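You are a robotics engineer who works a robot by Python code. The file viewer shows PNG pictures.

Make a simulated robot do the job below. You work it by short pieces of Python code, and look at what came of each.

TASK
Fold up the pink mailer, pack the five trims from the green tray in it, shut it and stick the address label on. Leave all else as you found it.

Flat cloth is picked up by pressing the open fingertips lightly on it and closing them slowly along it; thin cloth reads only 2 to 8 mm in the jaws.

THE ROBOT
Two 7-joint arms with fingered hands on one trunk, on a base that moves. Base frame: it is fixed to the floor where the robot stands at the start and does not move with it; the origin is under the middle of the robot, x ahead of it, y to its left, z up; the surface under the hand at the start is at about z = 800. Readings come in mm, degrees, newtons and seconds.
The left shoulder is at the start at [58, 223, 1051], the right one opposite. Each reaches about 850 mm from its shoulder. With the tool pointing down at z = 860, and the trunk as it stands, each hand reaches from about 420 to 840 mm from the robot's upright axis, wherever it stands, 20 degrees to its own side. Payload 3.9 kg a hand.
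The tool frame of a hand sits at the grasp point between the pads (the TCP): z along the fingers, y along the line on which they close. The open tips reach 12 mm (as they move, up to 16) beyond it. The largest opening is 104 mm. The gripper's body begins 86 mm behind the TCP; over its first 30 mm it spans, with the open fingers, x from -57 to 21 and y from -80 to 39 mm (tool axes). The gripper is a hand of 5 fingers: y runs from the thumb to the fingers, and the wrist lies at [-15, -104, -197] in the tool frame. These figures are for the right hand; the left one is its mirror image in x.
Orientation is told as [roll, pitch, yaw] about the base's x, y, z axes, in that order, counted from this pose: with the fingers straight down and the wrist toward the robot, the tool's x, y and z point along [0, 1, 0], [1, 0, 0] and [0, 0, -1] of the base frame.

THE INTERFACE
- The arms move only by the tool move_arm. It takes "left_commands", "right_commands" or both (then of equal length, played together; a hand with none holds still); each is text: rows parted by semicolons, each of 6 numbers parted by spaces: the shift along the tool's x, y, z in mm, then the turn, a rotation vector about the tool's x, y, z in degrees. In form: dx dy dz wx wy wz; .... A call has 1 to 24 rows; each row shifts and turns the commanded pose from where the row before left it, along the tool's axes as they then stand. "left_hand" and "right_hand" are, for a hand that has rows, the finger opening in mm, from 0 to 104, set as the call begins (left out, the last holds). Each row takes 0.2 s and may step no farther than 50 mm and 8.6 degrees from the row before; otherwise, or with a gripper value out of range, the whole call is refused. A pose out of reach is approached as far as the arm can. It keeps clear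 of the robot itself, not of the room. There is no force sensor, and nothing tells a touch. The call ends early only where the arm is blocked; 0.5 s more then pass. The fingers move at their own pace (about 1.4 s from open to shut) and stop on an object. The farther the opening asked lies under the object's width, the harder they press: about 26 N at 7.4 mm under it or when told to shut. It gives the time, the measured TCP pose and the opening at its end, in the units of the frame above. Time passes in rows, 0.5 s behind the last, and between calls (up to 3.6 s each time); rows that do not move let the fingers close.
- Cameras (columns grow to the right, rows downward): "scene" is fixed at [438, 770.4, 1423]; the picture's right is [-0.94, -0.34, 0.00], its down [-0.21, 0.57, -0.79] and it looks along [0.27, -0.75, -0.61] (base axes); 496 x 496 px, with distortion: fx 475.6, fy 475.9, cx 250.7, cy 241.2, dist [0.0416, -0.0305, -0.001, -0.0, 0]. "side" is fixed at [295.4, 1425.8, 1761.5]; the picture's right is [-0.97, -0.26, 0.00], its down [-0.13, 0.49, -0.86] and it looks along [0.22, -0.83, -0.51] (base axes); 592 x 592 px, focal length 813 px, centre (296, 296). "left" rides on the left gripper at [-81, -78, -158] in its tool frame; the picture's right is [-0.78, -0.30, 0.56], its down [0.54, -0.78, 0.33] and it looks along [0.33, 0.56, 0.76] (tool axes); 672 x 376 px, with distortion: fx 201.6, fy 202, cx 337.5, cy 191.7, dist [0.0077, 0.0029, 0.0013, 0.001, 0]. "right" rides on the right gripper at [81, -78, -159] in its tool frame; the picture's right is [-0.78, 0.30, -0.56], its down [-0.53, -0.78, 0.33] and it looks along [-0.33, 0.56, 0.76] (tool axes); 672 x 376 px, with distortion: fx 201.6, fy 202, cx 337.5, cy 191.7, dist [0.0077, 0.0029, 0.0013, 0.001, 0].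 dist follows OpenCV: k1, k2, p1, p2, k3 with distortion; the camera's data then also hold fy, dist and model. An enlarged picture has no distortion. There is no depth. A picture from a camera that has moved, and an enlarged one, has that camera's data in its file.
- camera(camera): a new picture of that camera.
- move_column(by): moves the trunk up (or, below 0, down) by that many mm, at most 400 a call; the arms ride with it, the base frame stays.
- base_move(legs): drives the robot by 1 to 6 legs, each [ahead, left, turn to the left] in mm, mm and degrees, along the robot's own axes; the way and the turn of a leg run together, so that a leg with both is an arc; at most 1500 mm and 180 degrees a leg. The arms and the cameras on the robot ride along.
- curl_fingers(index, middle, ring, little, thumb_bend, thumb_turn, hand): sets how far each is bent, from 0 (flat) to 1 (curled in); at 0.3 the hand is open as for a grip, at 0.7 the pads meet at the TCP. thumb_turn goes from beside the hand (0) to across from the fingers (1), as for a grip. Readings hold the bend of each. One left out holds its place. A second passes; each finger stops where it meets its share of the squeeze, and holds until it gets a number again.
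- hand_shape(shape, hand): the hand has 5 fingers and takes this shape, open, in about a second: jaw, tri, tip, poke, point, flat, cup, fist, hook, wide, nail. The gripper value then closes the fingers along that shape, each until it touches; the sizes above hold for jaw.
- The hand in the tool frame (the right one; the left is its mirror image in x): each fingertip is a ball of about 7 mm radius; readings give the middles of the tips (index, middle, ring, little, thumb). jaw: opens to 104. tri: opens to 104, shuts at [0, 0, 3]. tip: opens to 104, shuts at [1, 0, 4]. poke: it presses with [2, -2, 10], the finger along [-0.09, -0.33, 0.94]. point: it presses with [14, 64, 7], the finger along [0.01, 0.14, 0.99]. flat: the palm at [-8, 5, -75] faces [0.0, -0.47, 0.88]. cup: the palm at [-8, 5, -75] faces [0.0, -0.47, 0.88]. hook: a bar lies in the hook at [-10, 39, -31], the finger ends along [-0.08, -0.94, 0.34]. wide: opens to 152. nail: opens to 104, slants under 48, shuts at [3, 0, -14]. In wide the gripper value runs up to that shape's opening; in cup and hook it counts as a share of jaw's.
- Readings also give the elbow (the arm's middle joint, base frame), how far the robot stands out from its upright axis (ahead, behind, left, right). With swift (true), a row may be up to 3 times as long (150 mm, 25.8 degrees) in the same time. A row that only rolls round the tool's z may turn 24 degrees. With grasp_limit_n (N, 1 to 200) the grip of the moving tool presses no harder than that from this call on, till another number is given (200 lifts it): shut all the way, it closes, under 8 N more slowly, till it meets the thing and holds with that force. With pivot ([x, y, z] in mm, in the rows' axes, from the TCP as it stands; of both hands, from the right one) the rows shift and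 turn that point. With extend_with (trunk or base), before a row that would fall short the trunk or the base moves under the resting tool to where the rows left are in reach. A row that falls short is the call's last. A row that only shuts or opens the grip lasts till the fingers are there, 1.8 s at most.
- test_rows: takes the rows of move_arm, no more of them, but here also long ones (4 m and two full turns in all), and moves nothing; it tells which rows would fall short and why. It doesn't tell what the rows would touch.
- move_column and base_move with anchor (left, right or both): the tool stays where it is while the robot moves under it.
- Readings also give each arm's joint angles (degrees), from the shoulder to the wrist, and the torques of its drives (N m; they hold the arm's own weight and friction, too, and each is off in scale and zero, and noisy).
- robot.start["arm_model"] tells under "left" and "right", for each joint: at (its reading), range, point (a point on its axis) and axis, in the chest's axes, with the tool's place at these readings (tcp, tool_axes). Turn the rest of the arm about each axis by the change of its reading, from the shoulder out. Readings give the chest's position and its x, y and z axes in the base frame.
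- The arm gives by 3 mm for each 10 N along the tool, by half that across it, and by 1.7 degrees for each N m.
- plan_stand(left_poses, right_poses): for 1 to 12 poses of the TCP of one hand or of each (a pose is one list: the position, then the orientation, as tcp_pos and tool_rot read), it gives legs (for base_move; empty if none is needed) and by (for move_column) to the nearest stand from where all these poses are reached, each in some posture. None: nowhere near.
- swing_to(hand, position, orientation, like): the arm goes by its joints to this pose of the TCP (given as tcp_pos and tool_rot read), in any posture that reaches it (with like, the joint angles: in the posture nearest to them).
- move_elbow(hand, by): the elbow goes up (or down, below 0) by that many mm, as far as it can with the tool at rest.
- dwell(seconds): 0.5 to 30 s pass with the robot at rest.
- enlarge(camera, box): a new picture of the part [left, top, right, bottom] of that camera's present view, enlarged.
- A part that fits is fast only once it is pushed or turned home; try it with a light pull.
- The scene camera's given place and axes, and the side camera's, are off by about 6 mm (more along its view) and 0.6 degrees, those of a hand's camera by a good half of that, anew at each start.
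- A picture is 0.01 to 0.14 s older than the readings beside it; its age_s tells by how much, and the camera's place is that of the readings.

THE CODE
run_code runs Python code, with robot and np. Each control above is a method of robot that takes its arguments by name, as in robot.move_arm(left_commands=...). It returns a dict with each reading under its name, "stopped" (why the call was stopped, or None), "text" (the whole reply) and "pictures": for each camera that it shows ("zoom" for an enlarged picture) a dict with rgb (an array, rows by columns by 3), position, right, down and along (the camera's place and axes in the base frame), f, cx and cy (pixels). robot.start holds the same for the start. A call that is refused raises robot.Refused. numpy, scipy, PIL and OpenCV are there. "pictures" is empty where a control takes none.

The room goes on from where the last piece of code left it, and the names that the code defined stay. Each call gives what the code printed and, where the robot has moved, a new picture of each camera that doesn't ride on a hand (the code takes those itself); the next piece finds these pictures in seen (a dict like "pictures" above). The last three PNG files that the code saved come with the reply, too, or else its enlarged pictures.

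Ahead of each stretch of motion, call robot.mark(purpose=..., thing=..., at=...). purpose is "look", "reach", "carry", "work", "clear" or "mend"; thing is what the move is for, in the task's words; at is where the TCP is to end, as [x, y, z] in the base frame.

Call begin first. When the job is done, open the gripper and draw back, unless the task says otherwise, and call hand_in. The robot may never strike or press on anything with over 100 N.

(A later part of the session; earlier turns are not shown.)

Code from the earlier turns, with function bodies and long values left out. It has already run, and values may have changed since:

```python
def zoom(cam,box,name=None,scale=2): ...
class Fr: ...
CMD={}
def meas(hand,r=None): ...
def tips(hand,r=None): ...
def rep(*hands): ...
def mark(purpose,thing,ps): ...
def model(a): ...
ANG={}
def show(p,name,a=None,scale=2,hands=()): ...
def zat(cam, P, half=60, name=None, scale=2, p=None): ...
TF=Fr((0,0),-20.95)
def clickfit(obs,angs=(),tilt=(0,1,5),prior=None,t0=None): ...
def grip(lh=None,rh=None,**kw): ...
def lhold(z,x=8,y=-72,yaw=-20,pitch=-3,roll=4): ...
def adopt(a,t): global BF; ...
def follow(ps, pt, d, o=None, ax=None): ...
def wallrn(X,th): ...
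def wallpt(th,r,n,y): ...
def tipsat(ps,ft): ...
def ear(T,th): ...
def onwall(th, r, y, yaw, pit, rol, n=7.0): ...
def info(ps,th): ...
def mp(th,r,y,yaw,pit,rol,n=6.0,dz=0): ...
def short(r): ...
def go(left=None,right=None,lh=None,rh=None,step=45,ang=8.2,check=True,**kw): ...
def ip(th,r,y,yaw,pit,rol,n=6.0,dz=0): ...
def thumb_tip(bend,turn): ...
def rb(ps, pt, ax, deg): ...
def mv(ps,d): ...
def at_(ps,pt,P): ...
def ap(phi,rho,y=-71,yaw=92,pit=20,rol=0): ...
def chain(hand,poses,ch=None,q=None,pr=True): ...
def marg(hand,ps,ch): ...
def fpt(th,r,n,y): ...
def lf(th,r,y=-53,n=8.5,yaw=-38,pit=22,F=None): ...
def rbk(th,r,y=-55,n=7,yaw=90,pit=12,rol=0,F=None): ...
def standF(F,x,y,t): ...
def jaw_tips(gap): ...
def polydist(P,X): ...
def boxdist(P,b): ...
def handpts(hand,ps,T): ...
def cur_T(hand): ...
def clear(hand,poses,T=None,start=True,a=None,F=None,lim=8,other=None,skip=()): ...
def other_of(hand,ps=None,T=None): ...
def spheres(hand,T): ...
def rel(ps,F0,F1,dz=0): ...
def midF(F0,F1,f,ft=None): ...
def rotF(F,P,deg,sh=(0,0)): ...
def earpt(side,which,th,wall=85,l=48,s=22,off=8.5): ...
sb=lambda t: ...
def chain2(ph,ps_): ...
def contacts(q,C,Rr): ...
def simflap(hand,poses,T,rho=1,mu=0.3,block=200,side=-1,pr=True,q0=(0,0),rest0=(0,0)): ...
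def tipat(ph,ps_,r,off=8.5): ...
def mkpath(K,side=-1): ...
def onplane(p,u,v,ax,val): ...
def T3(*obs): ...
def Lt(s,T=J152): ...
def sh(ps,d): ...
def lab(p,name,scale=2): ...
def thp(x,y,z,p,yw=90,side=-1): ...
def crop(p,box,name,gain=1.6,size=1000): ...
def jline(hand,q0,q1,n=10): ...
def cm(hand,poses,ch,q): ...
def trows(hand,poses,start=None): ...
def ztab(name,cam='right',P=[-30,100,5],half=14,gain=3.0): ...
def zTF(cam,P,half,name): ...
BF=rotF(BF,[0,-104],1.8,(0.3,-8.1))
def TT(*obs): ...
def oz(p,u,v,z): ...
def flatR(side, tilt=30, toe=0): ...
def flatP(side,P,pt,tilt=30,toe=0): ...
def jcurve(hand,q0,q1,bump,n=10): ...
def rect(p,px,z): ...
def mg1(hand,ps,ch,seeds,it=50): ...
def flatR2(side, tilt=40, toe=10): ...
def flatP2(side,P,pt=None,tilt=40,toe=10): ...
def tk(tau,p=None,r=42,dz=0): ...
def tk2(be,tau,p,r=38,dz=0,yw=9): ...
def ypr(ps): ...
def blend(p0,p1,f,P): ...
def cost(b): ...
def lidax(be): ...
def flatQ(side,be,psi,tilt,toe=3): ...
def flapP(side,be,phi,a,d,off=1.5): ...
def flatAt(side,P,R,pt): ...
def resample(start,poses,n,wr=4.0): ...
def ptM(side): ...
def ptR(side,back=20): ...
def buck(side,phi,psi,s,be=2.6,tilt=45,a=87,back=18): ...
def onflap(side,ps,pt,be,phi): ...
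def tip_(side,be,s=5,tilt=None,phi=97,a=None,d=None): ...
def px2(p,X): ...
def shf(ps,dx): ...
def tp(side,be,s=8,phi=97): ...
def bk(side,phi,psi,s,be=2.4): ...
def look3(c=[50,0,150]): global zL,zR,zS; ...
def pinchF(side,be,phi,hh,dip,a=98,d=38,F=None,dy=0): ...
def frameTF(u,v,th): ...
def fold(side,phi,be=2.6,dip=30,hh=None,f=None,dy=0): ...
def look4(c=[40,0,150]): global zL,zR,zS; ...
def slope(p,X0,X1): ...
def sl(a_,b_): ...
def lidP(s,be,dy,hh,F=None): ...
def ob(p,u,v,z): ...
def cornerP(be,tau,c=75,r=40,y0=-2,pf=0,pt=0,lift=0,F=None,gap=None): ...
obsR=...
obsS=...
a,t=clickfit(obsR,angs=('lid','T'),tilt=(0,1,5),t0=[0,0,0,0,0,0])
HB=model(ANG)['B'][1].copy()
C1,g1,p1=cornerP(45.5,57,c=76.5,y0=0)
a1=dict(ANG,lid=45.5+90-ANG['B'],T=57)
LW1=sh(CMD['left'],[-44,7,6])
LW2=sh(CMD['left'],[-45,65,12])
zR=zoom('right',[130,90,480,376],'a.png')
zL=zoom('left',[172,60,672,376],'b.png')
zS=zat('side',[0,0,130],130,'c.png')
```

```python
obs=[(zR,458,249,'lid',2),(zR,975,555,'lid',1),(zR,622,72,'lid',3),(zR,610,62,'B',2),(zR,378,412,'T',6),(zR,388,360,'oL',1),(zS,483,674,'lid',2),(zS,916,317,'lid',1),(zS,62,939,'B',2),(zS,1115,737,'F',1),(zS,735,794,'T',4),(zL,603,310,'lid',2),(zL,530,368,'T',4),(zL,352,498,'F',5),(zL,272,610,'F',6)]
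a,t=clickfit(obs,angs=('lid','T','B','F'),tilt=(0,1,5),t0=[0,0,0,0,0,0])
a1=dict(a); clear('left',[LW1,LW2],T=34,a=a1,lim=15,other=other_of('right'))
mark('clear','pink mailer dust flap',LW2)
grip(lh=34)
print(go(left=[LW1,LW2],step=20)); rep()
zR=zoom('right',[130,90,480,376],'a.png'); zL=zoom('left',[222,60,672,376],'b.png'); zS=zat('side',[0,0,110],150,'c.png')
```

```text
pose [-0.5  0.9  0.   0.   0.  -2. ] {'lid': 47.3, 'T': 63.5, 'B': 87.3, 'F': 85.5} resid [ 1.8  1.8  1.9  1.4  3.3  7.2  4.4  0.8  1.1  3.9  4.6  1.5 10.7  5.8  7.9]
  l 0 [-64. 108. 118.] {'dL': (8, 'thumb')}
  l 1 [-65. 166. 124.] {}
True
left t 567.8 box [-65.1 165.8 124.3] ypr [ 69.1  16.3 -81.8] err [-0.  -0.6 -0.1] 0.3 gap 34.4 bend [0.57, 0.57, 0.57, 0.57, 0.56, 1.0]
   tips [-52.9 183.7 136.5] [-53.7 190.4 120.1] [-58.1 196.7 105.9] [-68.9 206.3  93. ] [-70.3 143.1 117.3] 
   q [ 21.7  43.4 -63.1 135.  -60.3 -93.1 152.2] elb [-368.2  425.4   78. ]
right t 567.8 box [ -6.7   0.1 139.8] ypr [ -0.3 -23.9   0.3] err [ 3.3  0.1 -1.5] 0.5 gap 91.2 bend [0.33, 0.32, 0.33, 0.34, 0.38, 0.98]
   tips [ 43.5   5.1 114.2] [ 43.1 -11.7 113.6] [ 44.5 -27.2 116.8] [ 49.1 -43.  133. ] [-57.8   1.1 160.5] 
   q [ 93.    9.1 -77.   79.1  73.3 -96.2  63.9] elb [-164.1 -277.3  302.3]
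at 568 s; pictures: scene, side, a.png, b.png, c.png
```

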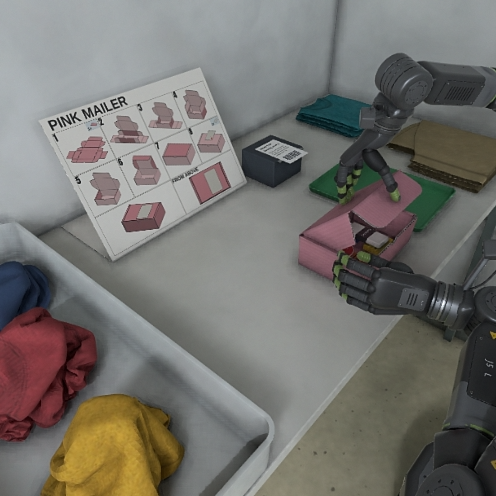

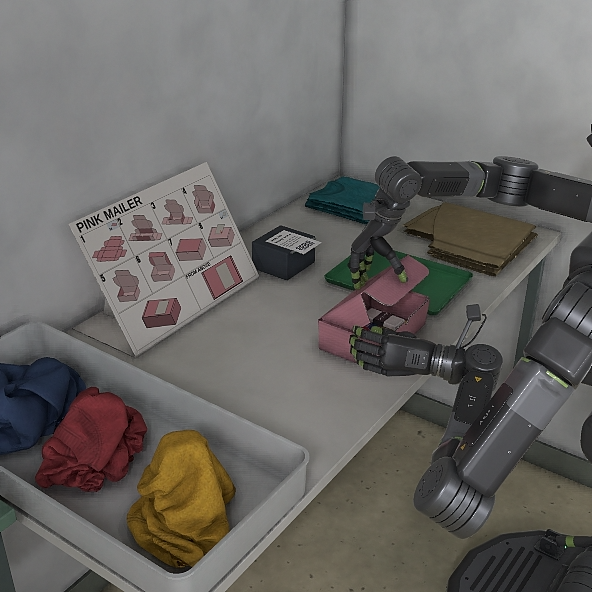

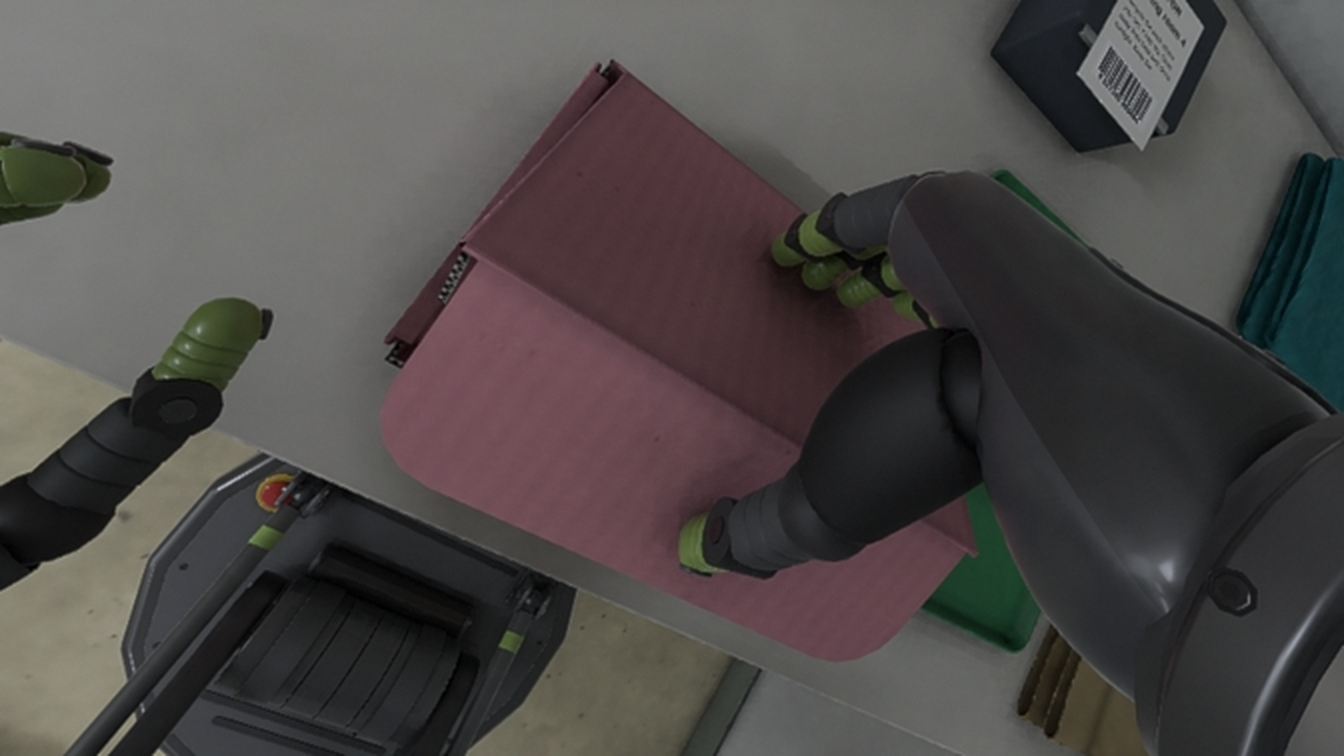

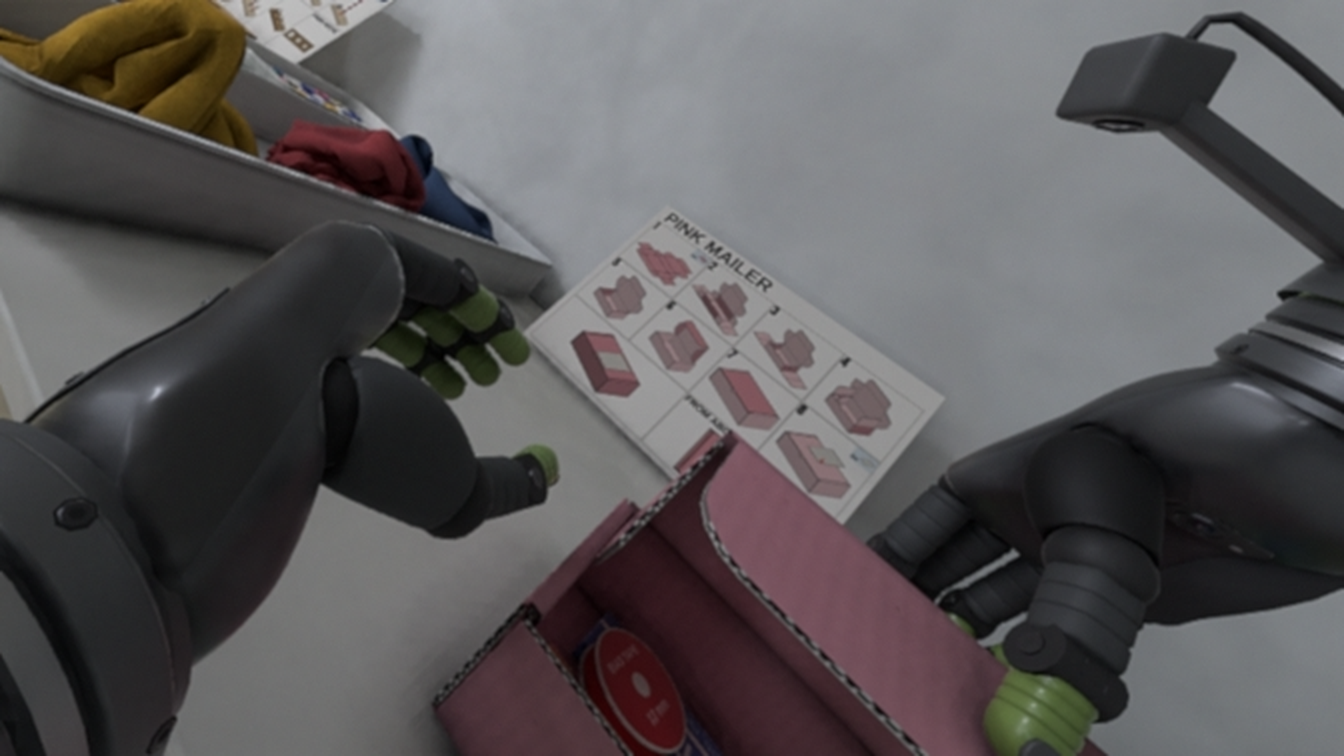

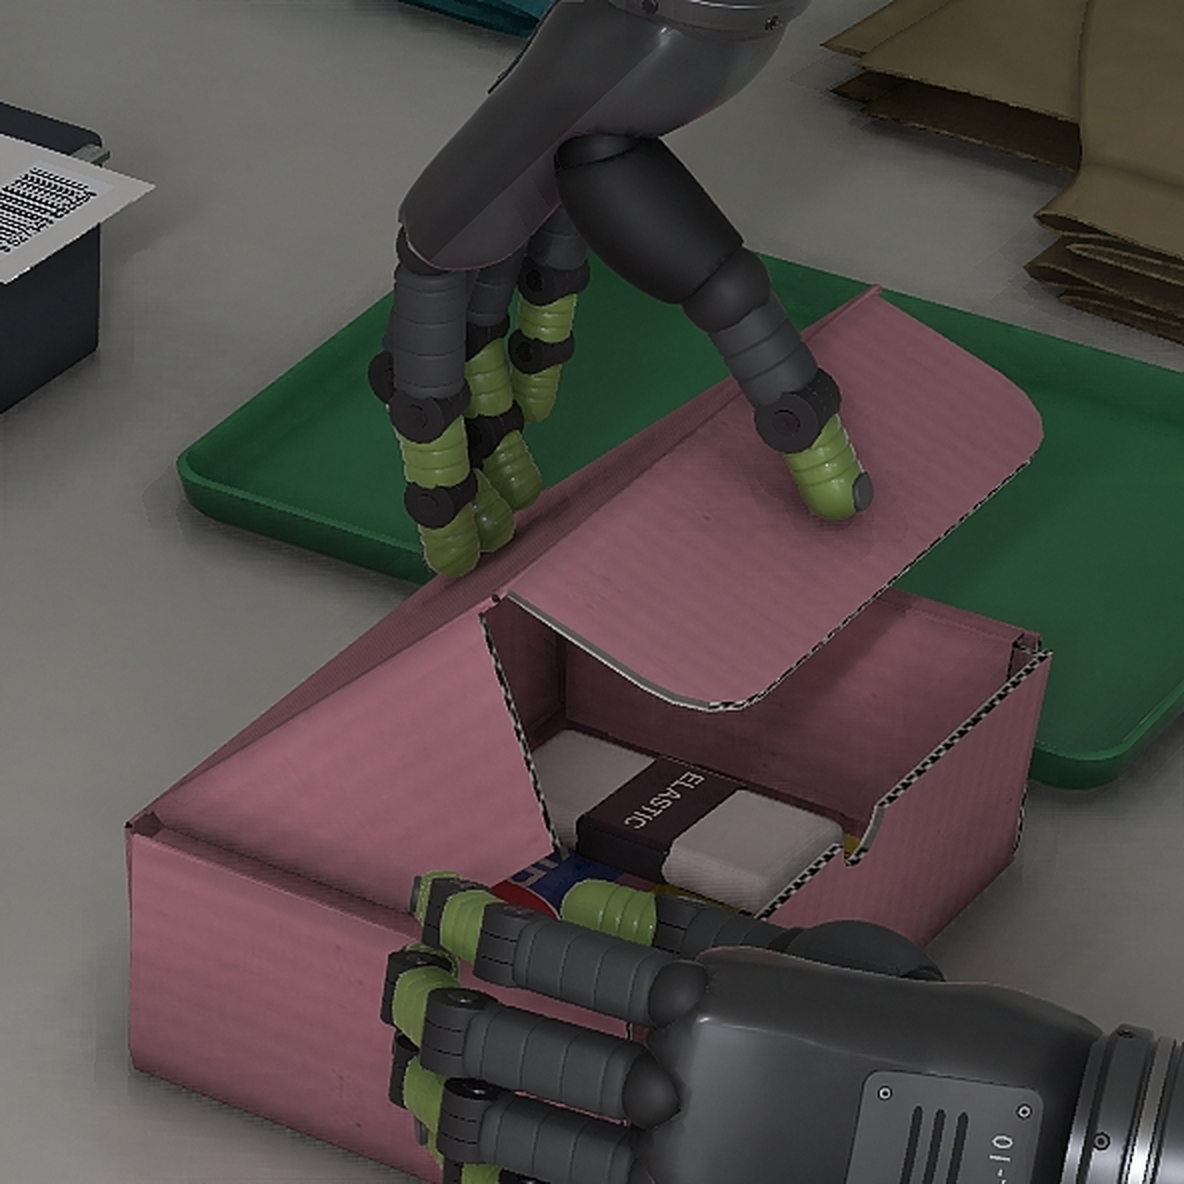

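```python
obs=[(zR,460,246,'lid',2),(zR,976,553,'lid',1),(zR,622,72,'lid',3),(zR,610,62,'B',2),(zR,388,360,'F',5),(zS,496,599,'lid',2),(zS,876,288,'lid',1),(zS,128,825,'B',2),(zS,1049,653,'F',1),(zS,851,861,'F',3),(zS,134,1064,'oL',3),(zS,715,706,'T',4),(zL,728,432,'lid',2),(zL,708,530,'T',4),(zL,522,612,'F',5),(zL,437,705,'F',6)]
a,t=clickfit(obs,angs=('lid','T','B','F'),tilt=(0,1,5),t0=[0,0,0,0,0,0])
adopt(a,t); HB=model(ANG)['B'][1].copy(); HB[1]=0; print(HB,BF.th-TF.th,ANG['lid']-90+ANG['B'])
for z in (30,36,42): print('elastic',z,ob(zS,840,830,z),ob(zS,770,880,z),ob(zS,570,730,z))
def contact(hand='right'):
    be=ANG['lid']-90+ANG['B']; A_,D_=lidax(be); t_,n2=lidax(be+ANG['T']); T=BF.l(tips(hand)); cr=HB+133.5*A_
    print('be',round(be,1),'tau',round(ANG['T'],1),'fingers c,off',[(round((cr-p)@A_,1),round(-(p-cr)@D_,1)) for p in T[:3]],'thumb r,off',round((T[4]-cr)@t_,1),round(-(T[4]-cr)@n2,1),'tuck tip',(cr+62*t_).round(1))
contact()
show(zS,'c.png',hands=['right']); show(zR,'a.png',hands=['right'])
```

```text
pose [-2.6  2.1  0.   0.   0.  -2.6] {'lid': 48.9, 'T': 66.1, 'B': 85.5, 'F': 85.2} resid [ 2.5  2.8  1.6  1.   3.5  6.1  1.2  2.   2.8  2.7  3.5  2.4  1.3 10.9  4.6  4.2]
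BF [494.4 -39.7 799. ] -21.4 TF [476.  139.7   0. ]
[73.8  0.  69.3] -0.4770382049046127 44.40908739697719
elastic 30 [-43.5 -56.8  30. ] [-40.8 -24.9  30. ] [ 39.4 -58.9  30. ]
elastic 36 [-47.9 -48.1  36. ] [-45.2 -16.4  36. ] [ 34.5 -50.1  36. ]
elastic 42 [-52.3 -39.4  42. ] [-49.6  -7.9  42. ] [ 29.6 -41.4  42. ]
be 44.4 tau 66.1 fingers c,off [(np.float64(81.9), np.float64(11.5)), (np.float64(82.5), np.float64(11.3)), (np.float64(81.8), np.float64(15.0))] thumb r,off 34.8 8.5 tuck tip [-77.7   0.  143. ]
at 568 s; pictures: c.png, a.png
```

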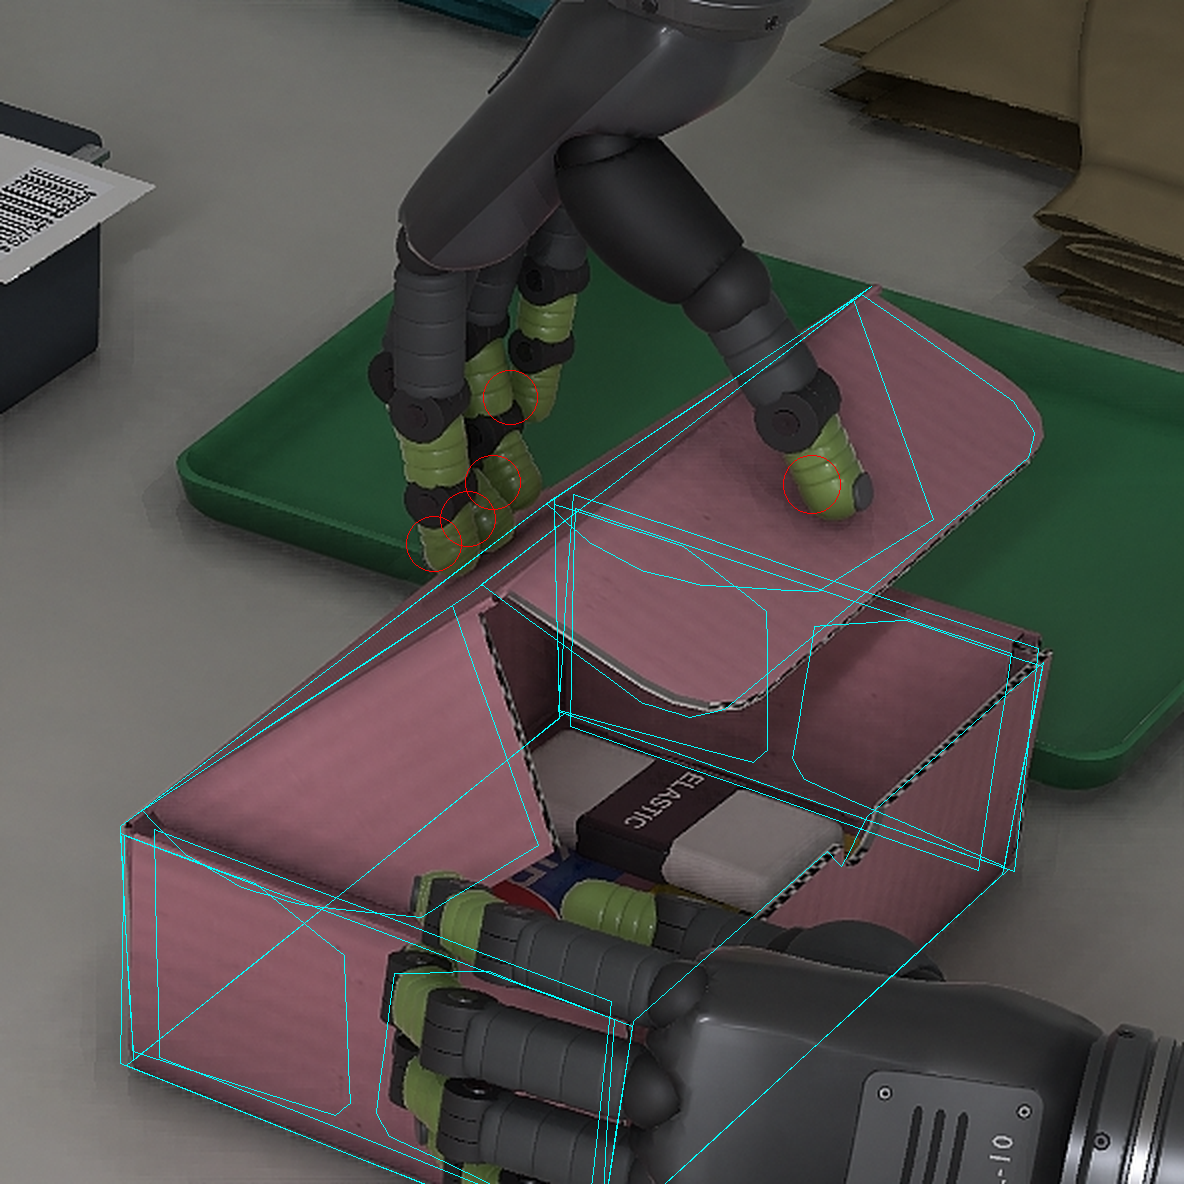

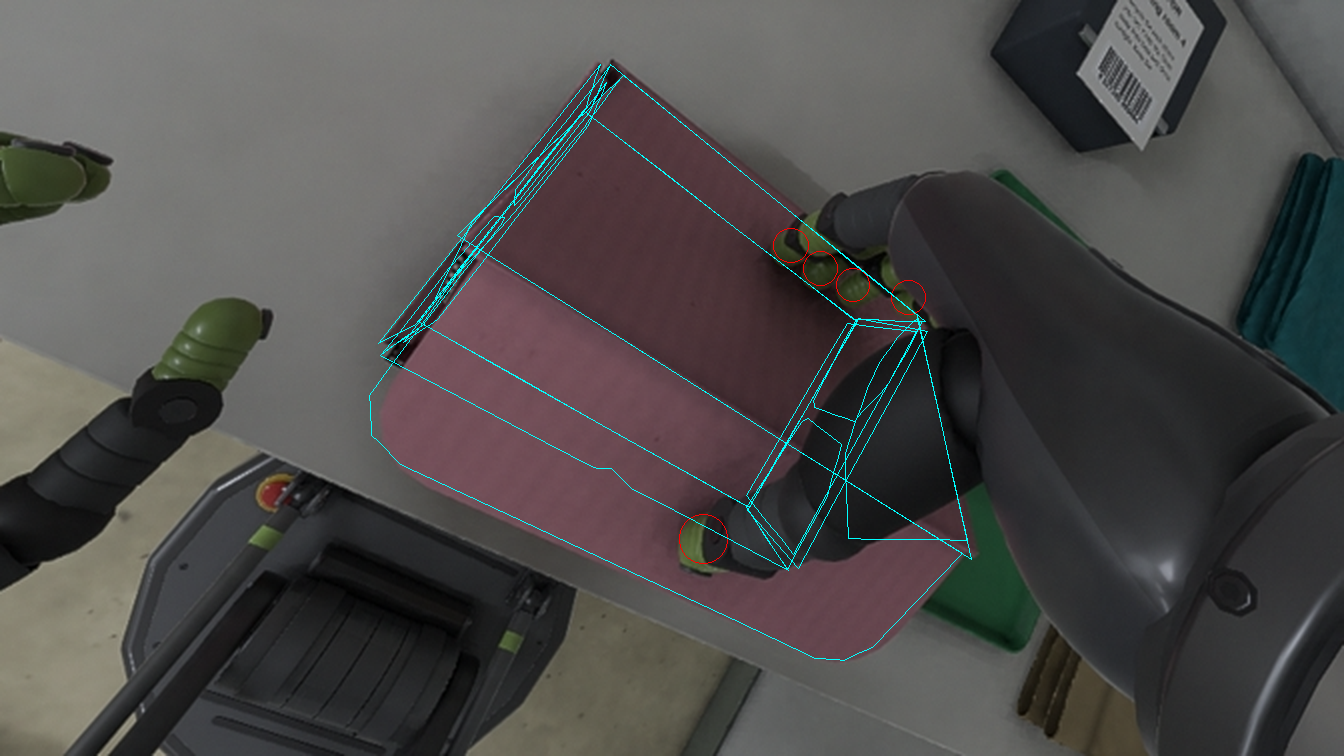

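```python
FC=Fr(BF.c[:2],BF.th+2.3)
def cP(be,tau,**k): return cornerP(be,tau,c=81.5,r=36,y0=-2,pf=-2.5,pt=0,F=FC,**k)
ps,g,pi=cP(44.4,66.1); print('now',BF.l(ps[0]).round(1),g,pi,'cmd',BF.l(CMD['right'][0]).round(1),'meas',BF.l(meas('right')[0]).round(1))
for s in [(49,69),(51.5,76),(53.5,84),(56,94),(58,104)]:
    ps,g,pi=cP(*s); print(s,BF.l(ps[0]).round(1),g,pi)
S1=sh(cP(49,68)[0],[-2,0,1]); S2=sh(cP(51.5,76)[0],[-1,0,1]); S3=sh(cP(53.5,84)[0],[-0.5,0,0.5])
trows('right',[S1,S2,S3])
mark('work','pink mailer tuck',S3)
print(go(right=[S1],step=4,ang=2.5)); rep('right')
zR=zoom('right',[130,90,480,376],'a.png'); zS=zat('side',[0,0,110],150,'c.png')
```

```text
now [ -3.8  -2.2 139.5] 96.3 -23.5 cmd [ -7.4  -2.4 141.3] meas [ -4.   -2.1 139.8]
(49, 69) [ -9.   -2.4 132.2] 95.2 -18.1
(51.5, 76) [-11.   -2.4 126.5] 92.5 -13.7
(53.5, 84) [-11.7  -2.5 121.4] 89.0 -9.6
(56, 94) [-11.9  -2.5 115.3] 84.0 -4.6
(58, 104) [-11.   -2.4 110.5] 78.5 -0.5
every row is in reach
right fingertips at the last pose, as now bent (base frame): [[537.0, -49.0, 907.0], [531.0, -65.0, 906.0], [526.0, -82.0, 910.0], [522.0, -96.0, 927.0], [432.0, -19.0, 927.0]]
True
right t 568.9 box [ -8.8  -1.8 132.2] ypr [  2.5 -18.3  -0.1] err [ 2.3  0.6 -1.3] 0.3 gap 91.3 bend [0.33, 0.34, 0.33, 0.34, 0.36, 0.98]
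   tips [ 43.4   5.8 111.6] [ 42.2 -11.  111.6] [ 45.8 -26.5 114.5] [ 49.5 -42.  131.2] [-61.7  -3.3 147.8] 
   q [ 92.3  11.2 -78.4  86.2  68.5 -94.3  68.4] elb [-148.9 -300.3  300.6]
at 569 s; pictures: scene, side, a.png, c.png
```

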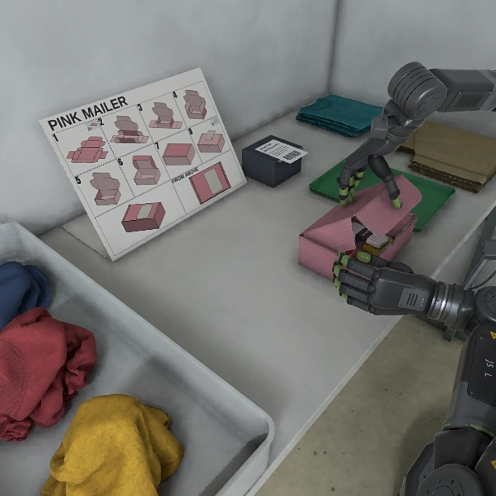

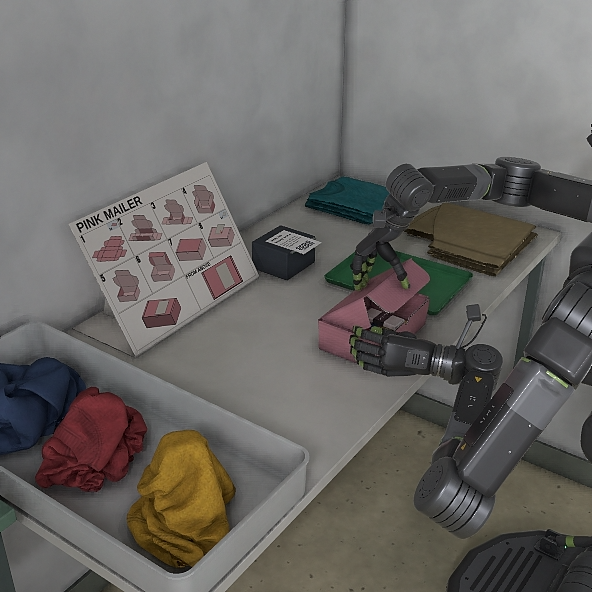

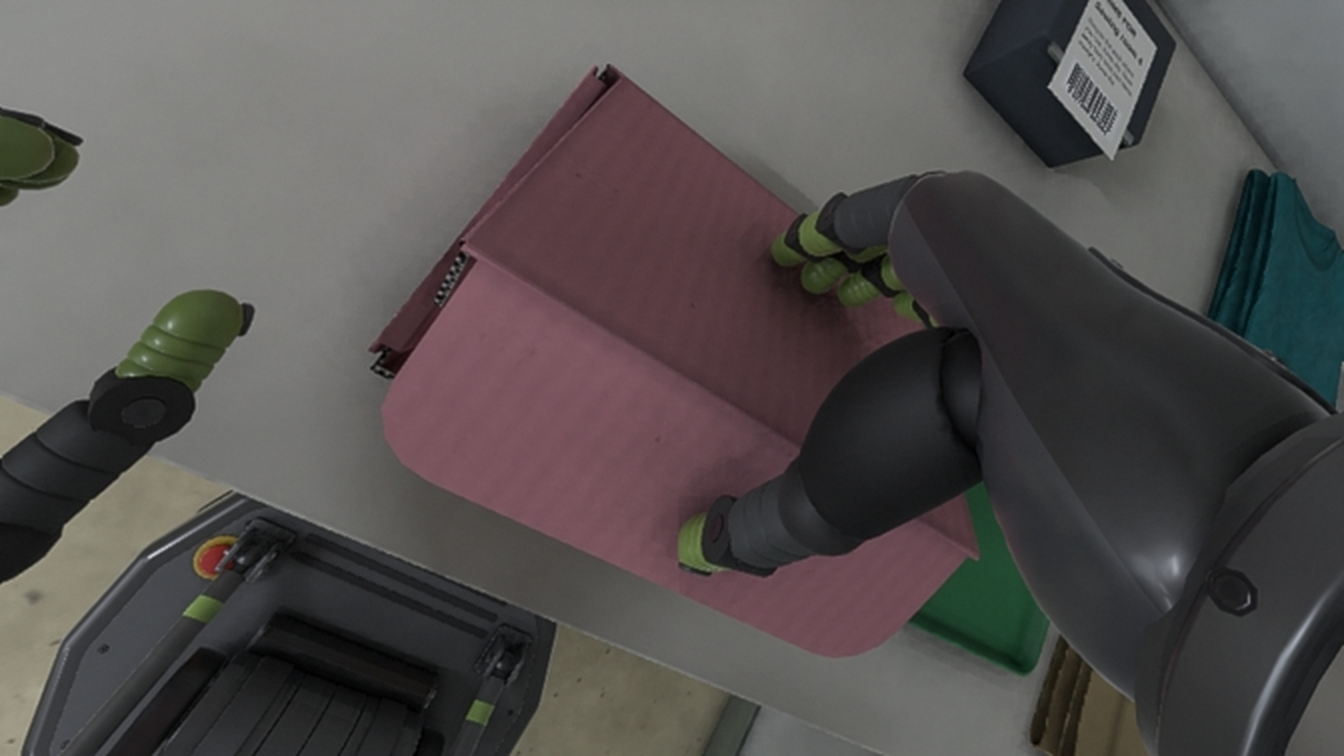

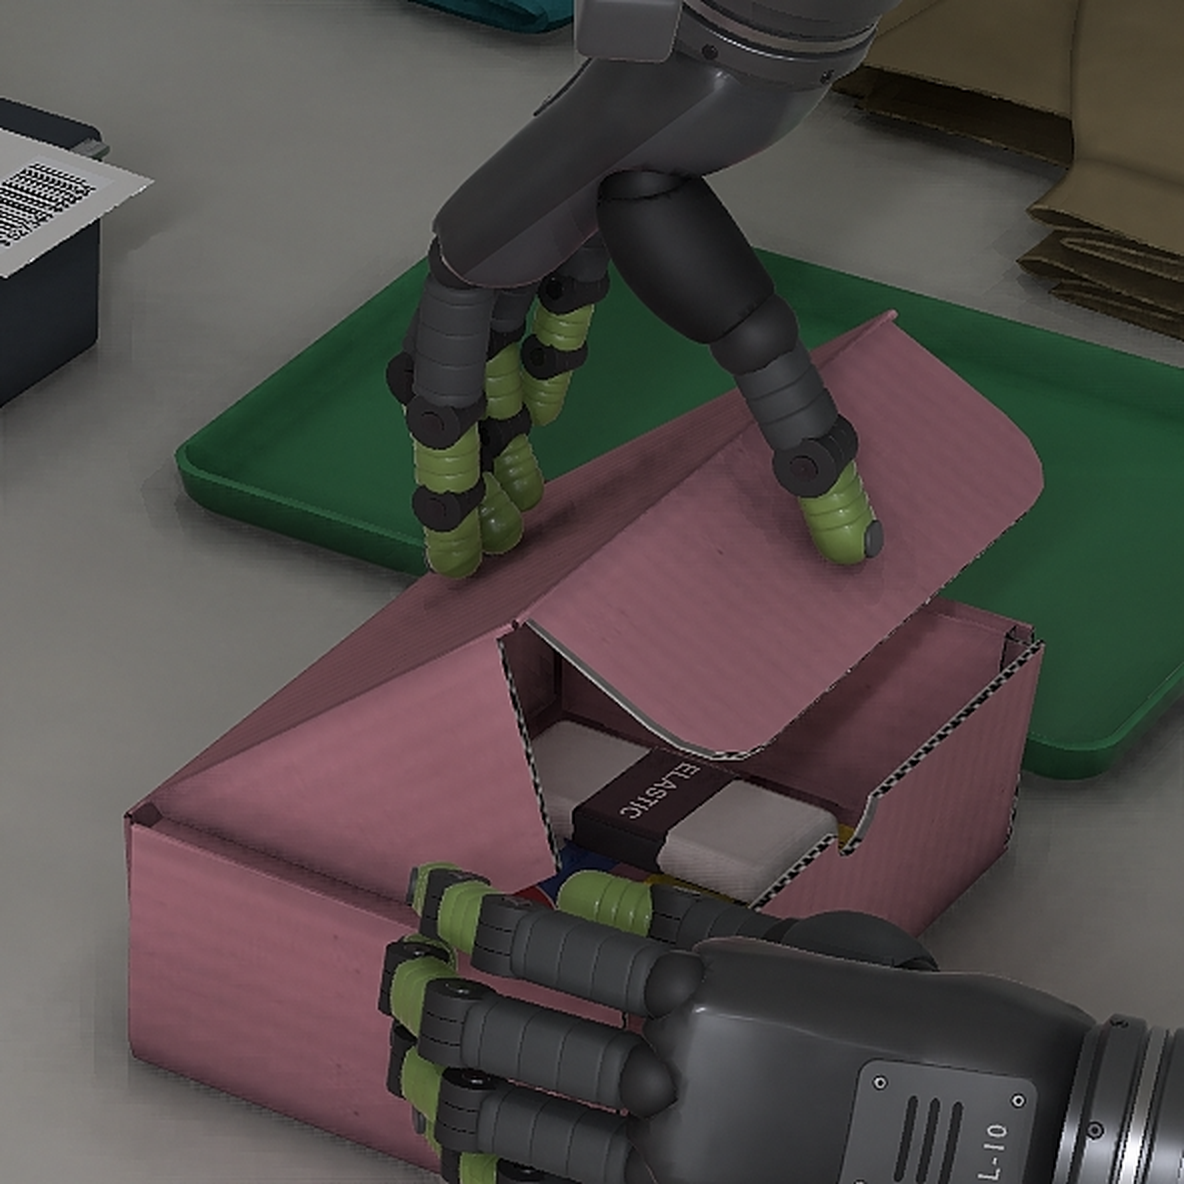

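```python
print(go(right=[S2,S3],rh=87,step=5,ang=3)); rep('right')
zR=zoom('right',[130,90,480,376],'a.png'); zL=zoom('left',[300,160,600,376],'b.png'); zS=zat('side',[0,0,110],150,'c.png')
```

```text
True
right t 570.3 box [-12.6  -0.  121. ] ypr [ 2.5 -9.5  0.1] err [-0.4  2.5 -0.9] 0.2 gap 89.5 bend [0.36, 0.36, 0.39, 0.42, 0.36, 0.99]
   tips [ 35.5   7.4 107.7] [ 38.   -9.  108.8] [ 35.5 -25.2 112.9] [ 34.8 -39.9 126.6] [-62.2  -3.3 125.4] 
   q [ 91.   13.6 -80.9  95.3  59.6 -91.7  75.2] elb [-156.1 -310.4  288.2]
at 570 s; pictures: scene, side, a.png, b.png, c.png
```

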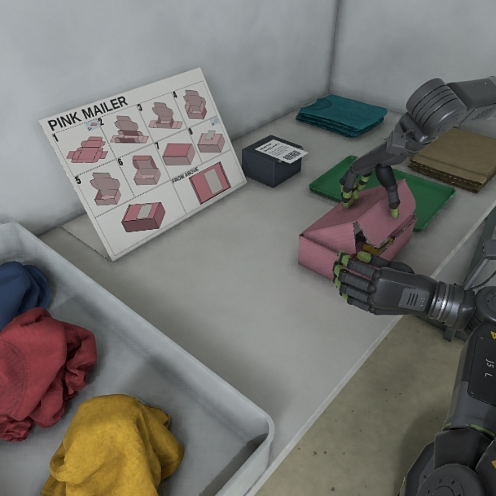

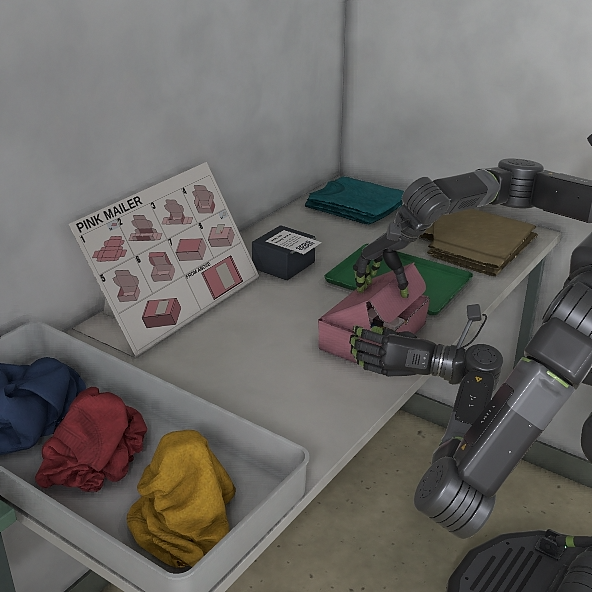

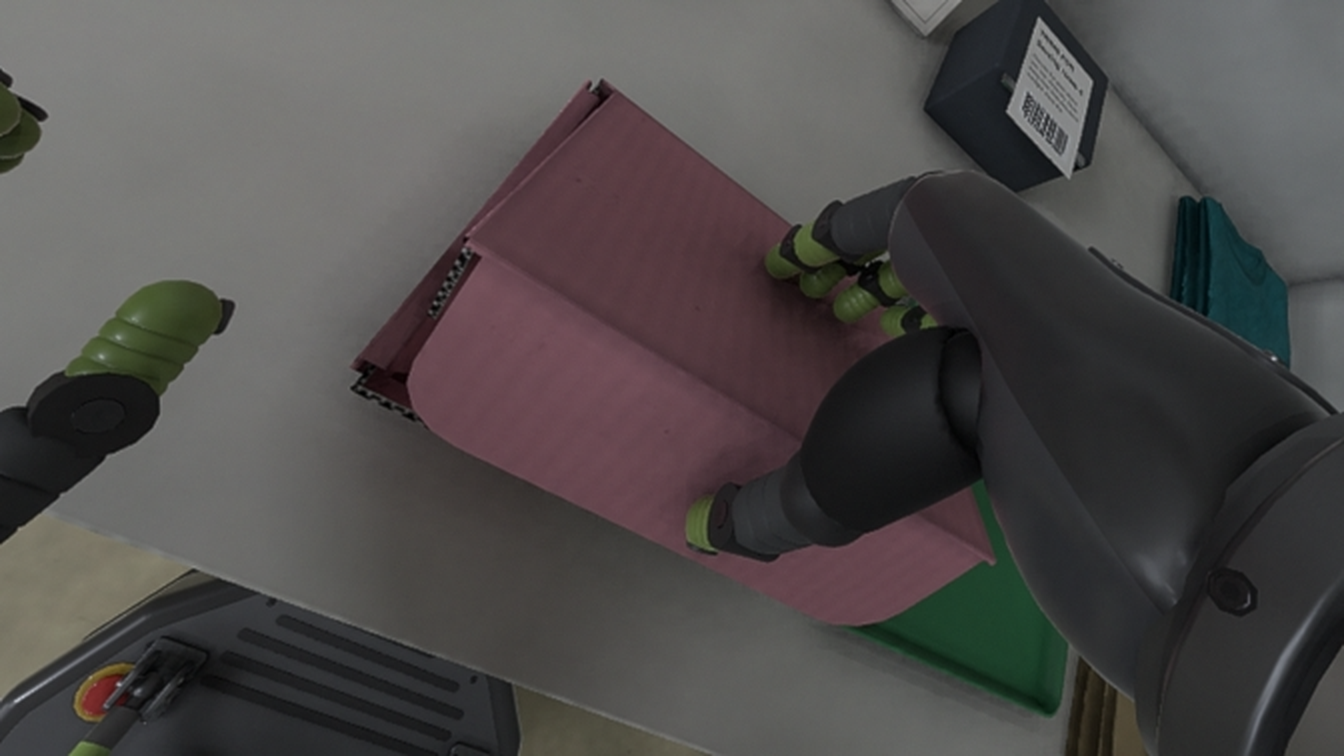

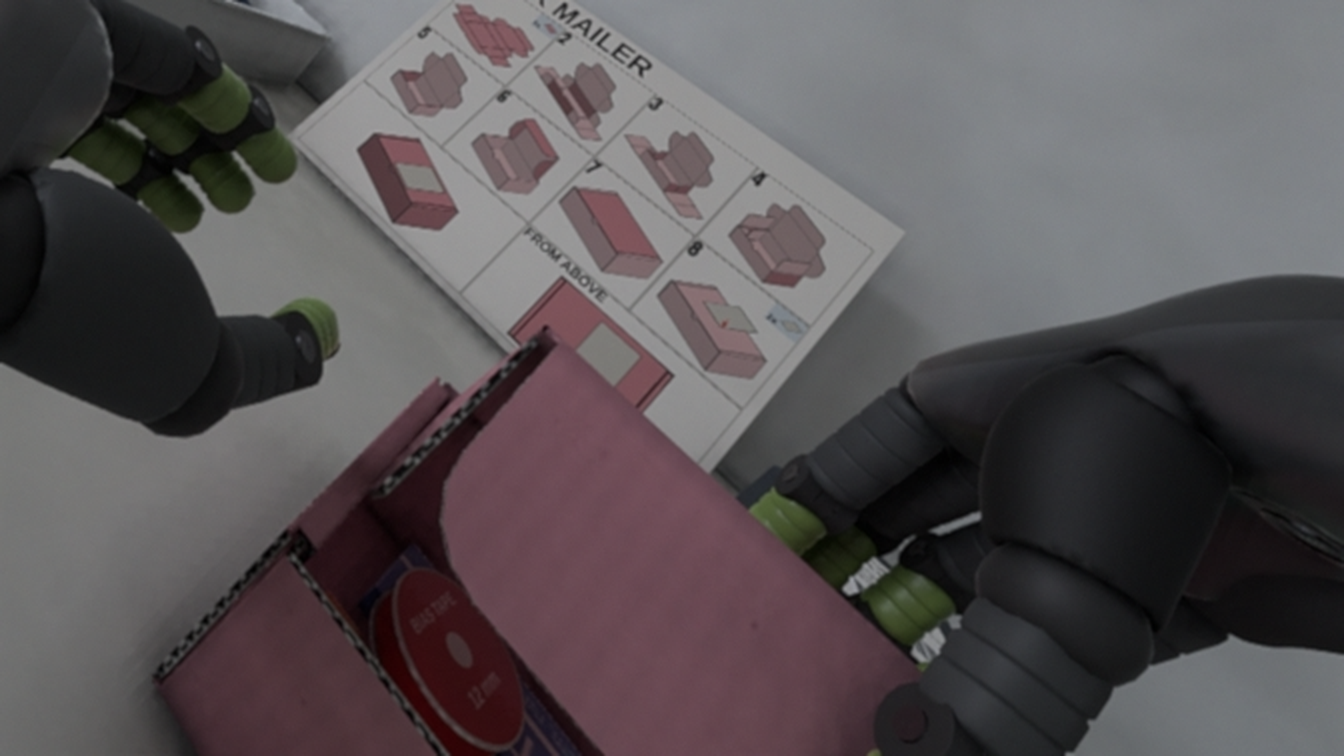

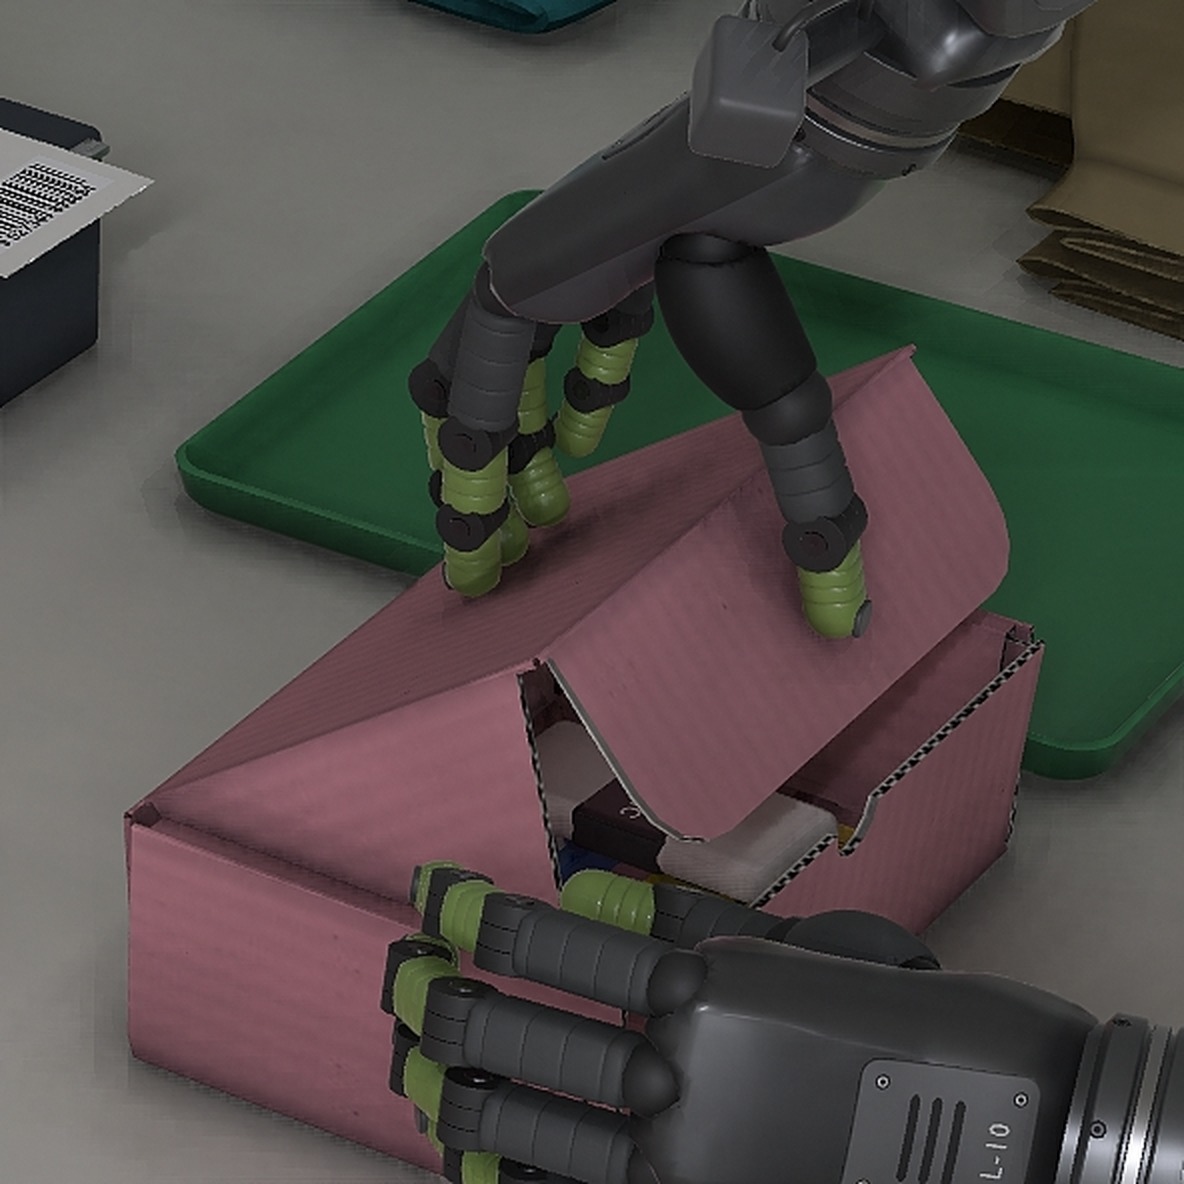

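```python
obs=[(zR,465,237,'lid',2),(zR,995,562,'lid',1),(zR,614,92,'lid',3),(zR,602,80,'B',2),(zR,355,388,'F',5),(zR,408,378,'T',6),(zS,536,662,'lid',2),(zS,912,348,'lid',1),(zS,128,817,'B',2),(zS,1043,643,'F',1),(zS,845,852,'F',3),(zS,133,1054,'oL',3),(zS,712,838,'T',4),(zS,1003,577,'T',3),(zL,546,330,'lid',2),(zL,290,552,'F',5),(zL,158,680,'F',6)]
a,t=clickfit(obs,angs=('lid','T','B','F'),tilt=(0,1,5),t0=[0,0,0,0,0,0])
adopt(a,t); HB=model(ANG)['B'][1].copy(); HB[1]=0; contact()
print(sl((549,662),(655,817)),[(tau,round(slope(zS,model(dict(ANG,T=tau))['T'][7],model(dict(ANG,T=tau))['T'][6]),1)) for tau in (78,82,86,90)])
```

```text
pose [-0.  -0.9  0.   0.   0.   0.6] {'lid': 57.4, 'T': 83.9, 'B': 86.0, 'F': 85.0} resid [0.4 0.8 1.5 2.  0.6 2.5 3.2 0.8 0.8 2.6 1.4 2.4 0.5 0.9 3.2 5.9 7.6]
BF [494.1 -40.5 799. ] -20.8 TF [475.9 138.8   0. ]
be 53.4 tau 83.9 fingers c,off [(np.float64(80.4), np.float64(8.4)), (np.float64(81.6), np.float64(10.7)), (np.float64(77.1), np.float64(12.3))] thumb r,off 36.5 4.8 tuck tip [-76.    0.  103.4]
55.632908983879204 [(78, np.float64(52.1)), (82, np.float64(55.1)), (86, np.float64(58.1)), (90, np.float64(61.2))]
at 570 s; pictures: none, as the robot has not moved
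```

```python
FC=Fr(BF.c[:2],BF.th+1.7)
def cP(be,tau,**k): return cornerP(be,tau,c=81,r=36.5,y0=-1.5,pf=-1,pt=3.5,F=FC,**k)
ps,g,pi=cP(53.4,83.9); print('now',BF.l(ps[0]).round(1),g,pi,'cmd',BF.l(CMD['right'][0]).round(1),'meas',BF.l(meas('right')[0]).round(1))
for s in [(55.5,94),(57.5,104)]:
    ps,g,pi=cP(*s); print(s,BF.l(ps[0]).round(1),g,pi)
S4=sh(cP(55.5,94)[0],[0.5,0,0.5]); S5=sh(cP(57.5,104)[0],[1,0,0.5])
mark('work','pink mailer tuck',S5)
print(go(right=[S4],rh=81,step=5,ang=3)); rep('right')
print(go(right=[S5],rh=75,step=5,ang=3)); rep('right')
zR=zoom('right',[130,90,480,376],'a.png'); zL=zoom('left',[300,160,600,376],'b.png'); zS=zat('side',[0,0,110],150,'c.png')
```

```text
now [-11.9  -1.9 119.8] 85.1 -9.0 cmd [-12.2  -1.5 121.9] meas [-12.6   1.  121. ]
(55.5, 94) [-11.4  -1.8 114.6] 79.8 -4.6
(57.5, 104) [-10.3  -1.8 110. ] 74.0 -0.6
True
right t 571.2 box [-11.6  -0.2 114.9] ypr [ 1.9 -4.7  0.1] err [-0.7  1.6 -0.2] 0.3 gap 88.6 bend [0.37, 0.36, 0.39, 0.42, 0.36, 0.99]
   tips [ 37.5   6.7 105.7] [ 39.8  -9.7 107. ] [ 36.4 -26.5 111.8] [ 34.8 -40.6 124.3] [-59.9  -1.8 114.9] 
   q [ 91.   14.7 -83.5  99.   54.8 -89.8  78.6] elb [-158.1 -312.7  294.7]
True
right t 571.9 box [-10.   -0.1 111.1] ypr [ 1.5 -0.9  0.1] err [-0.7  1.7  0.6] 0.3 gap 88.5 bend [0.37, 0.36, 0.39, 0.42, 0.36, 0.99]
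   tips [ 39.6   6.6 105.2] [ 41.7  -9.9 106.6] [ 37.9 -26.7 111.1] [ 35.4 -40.8 123.4] [-58.3  -1.3 107.9] 
   q [ 90.4  15.2 -84.9 101.7  50.2 -89.4  81.5] elb [-158.5 -320.2  287.7]
at 572 s; pictures: scene, side, a.png, b.png, c.png
```

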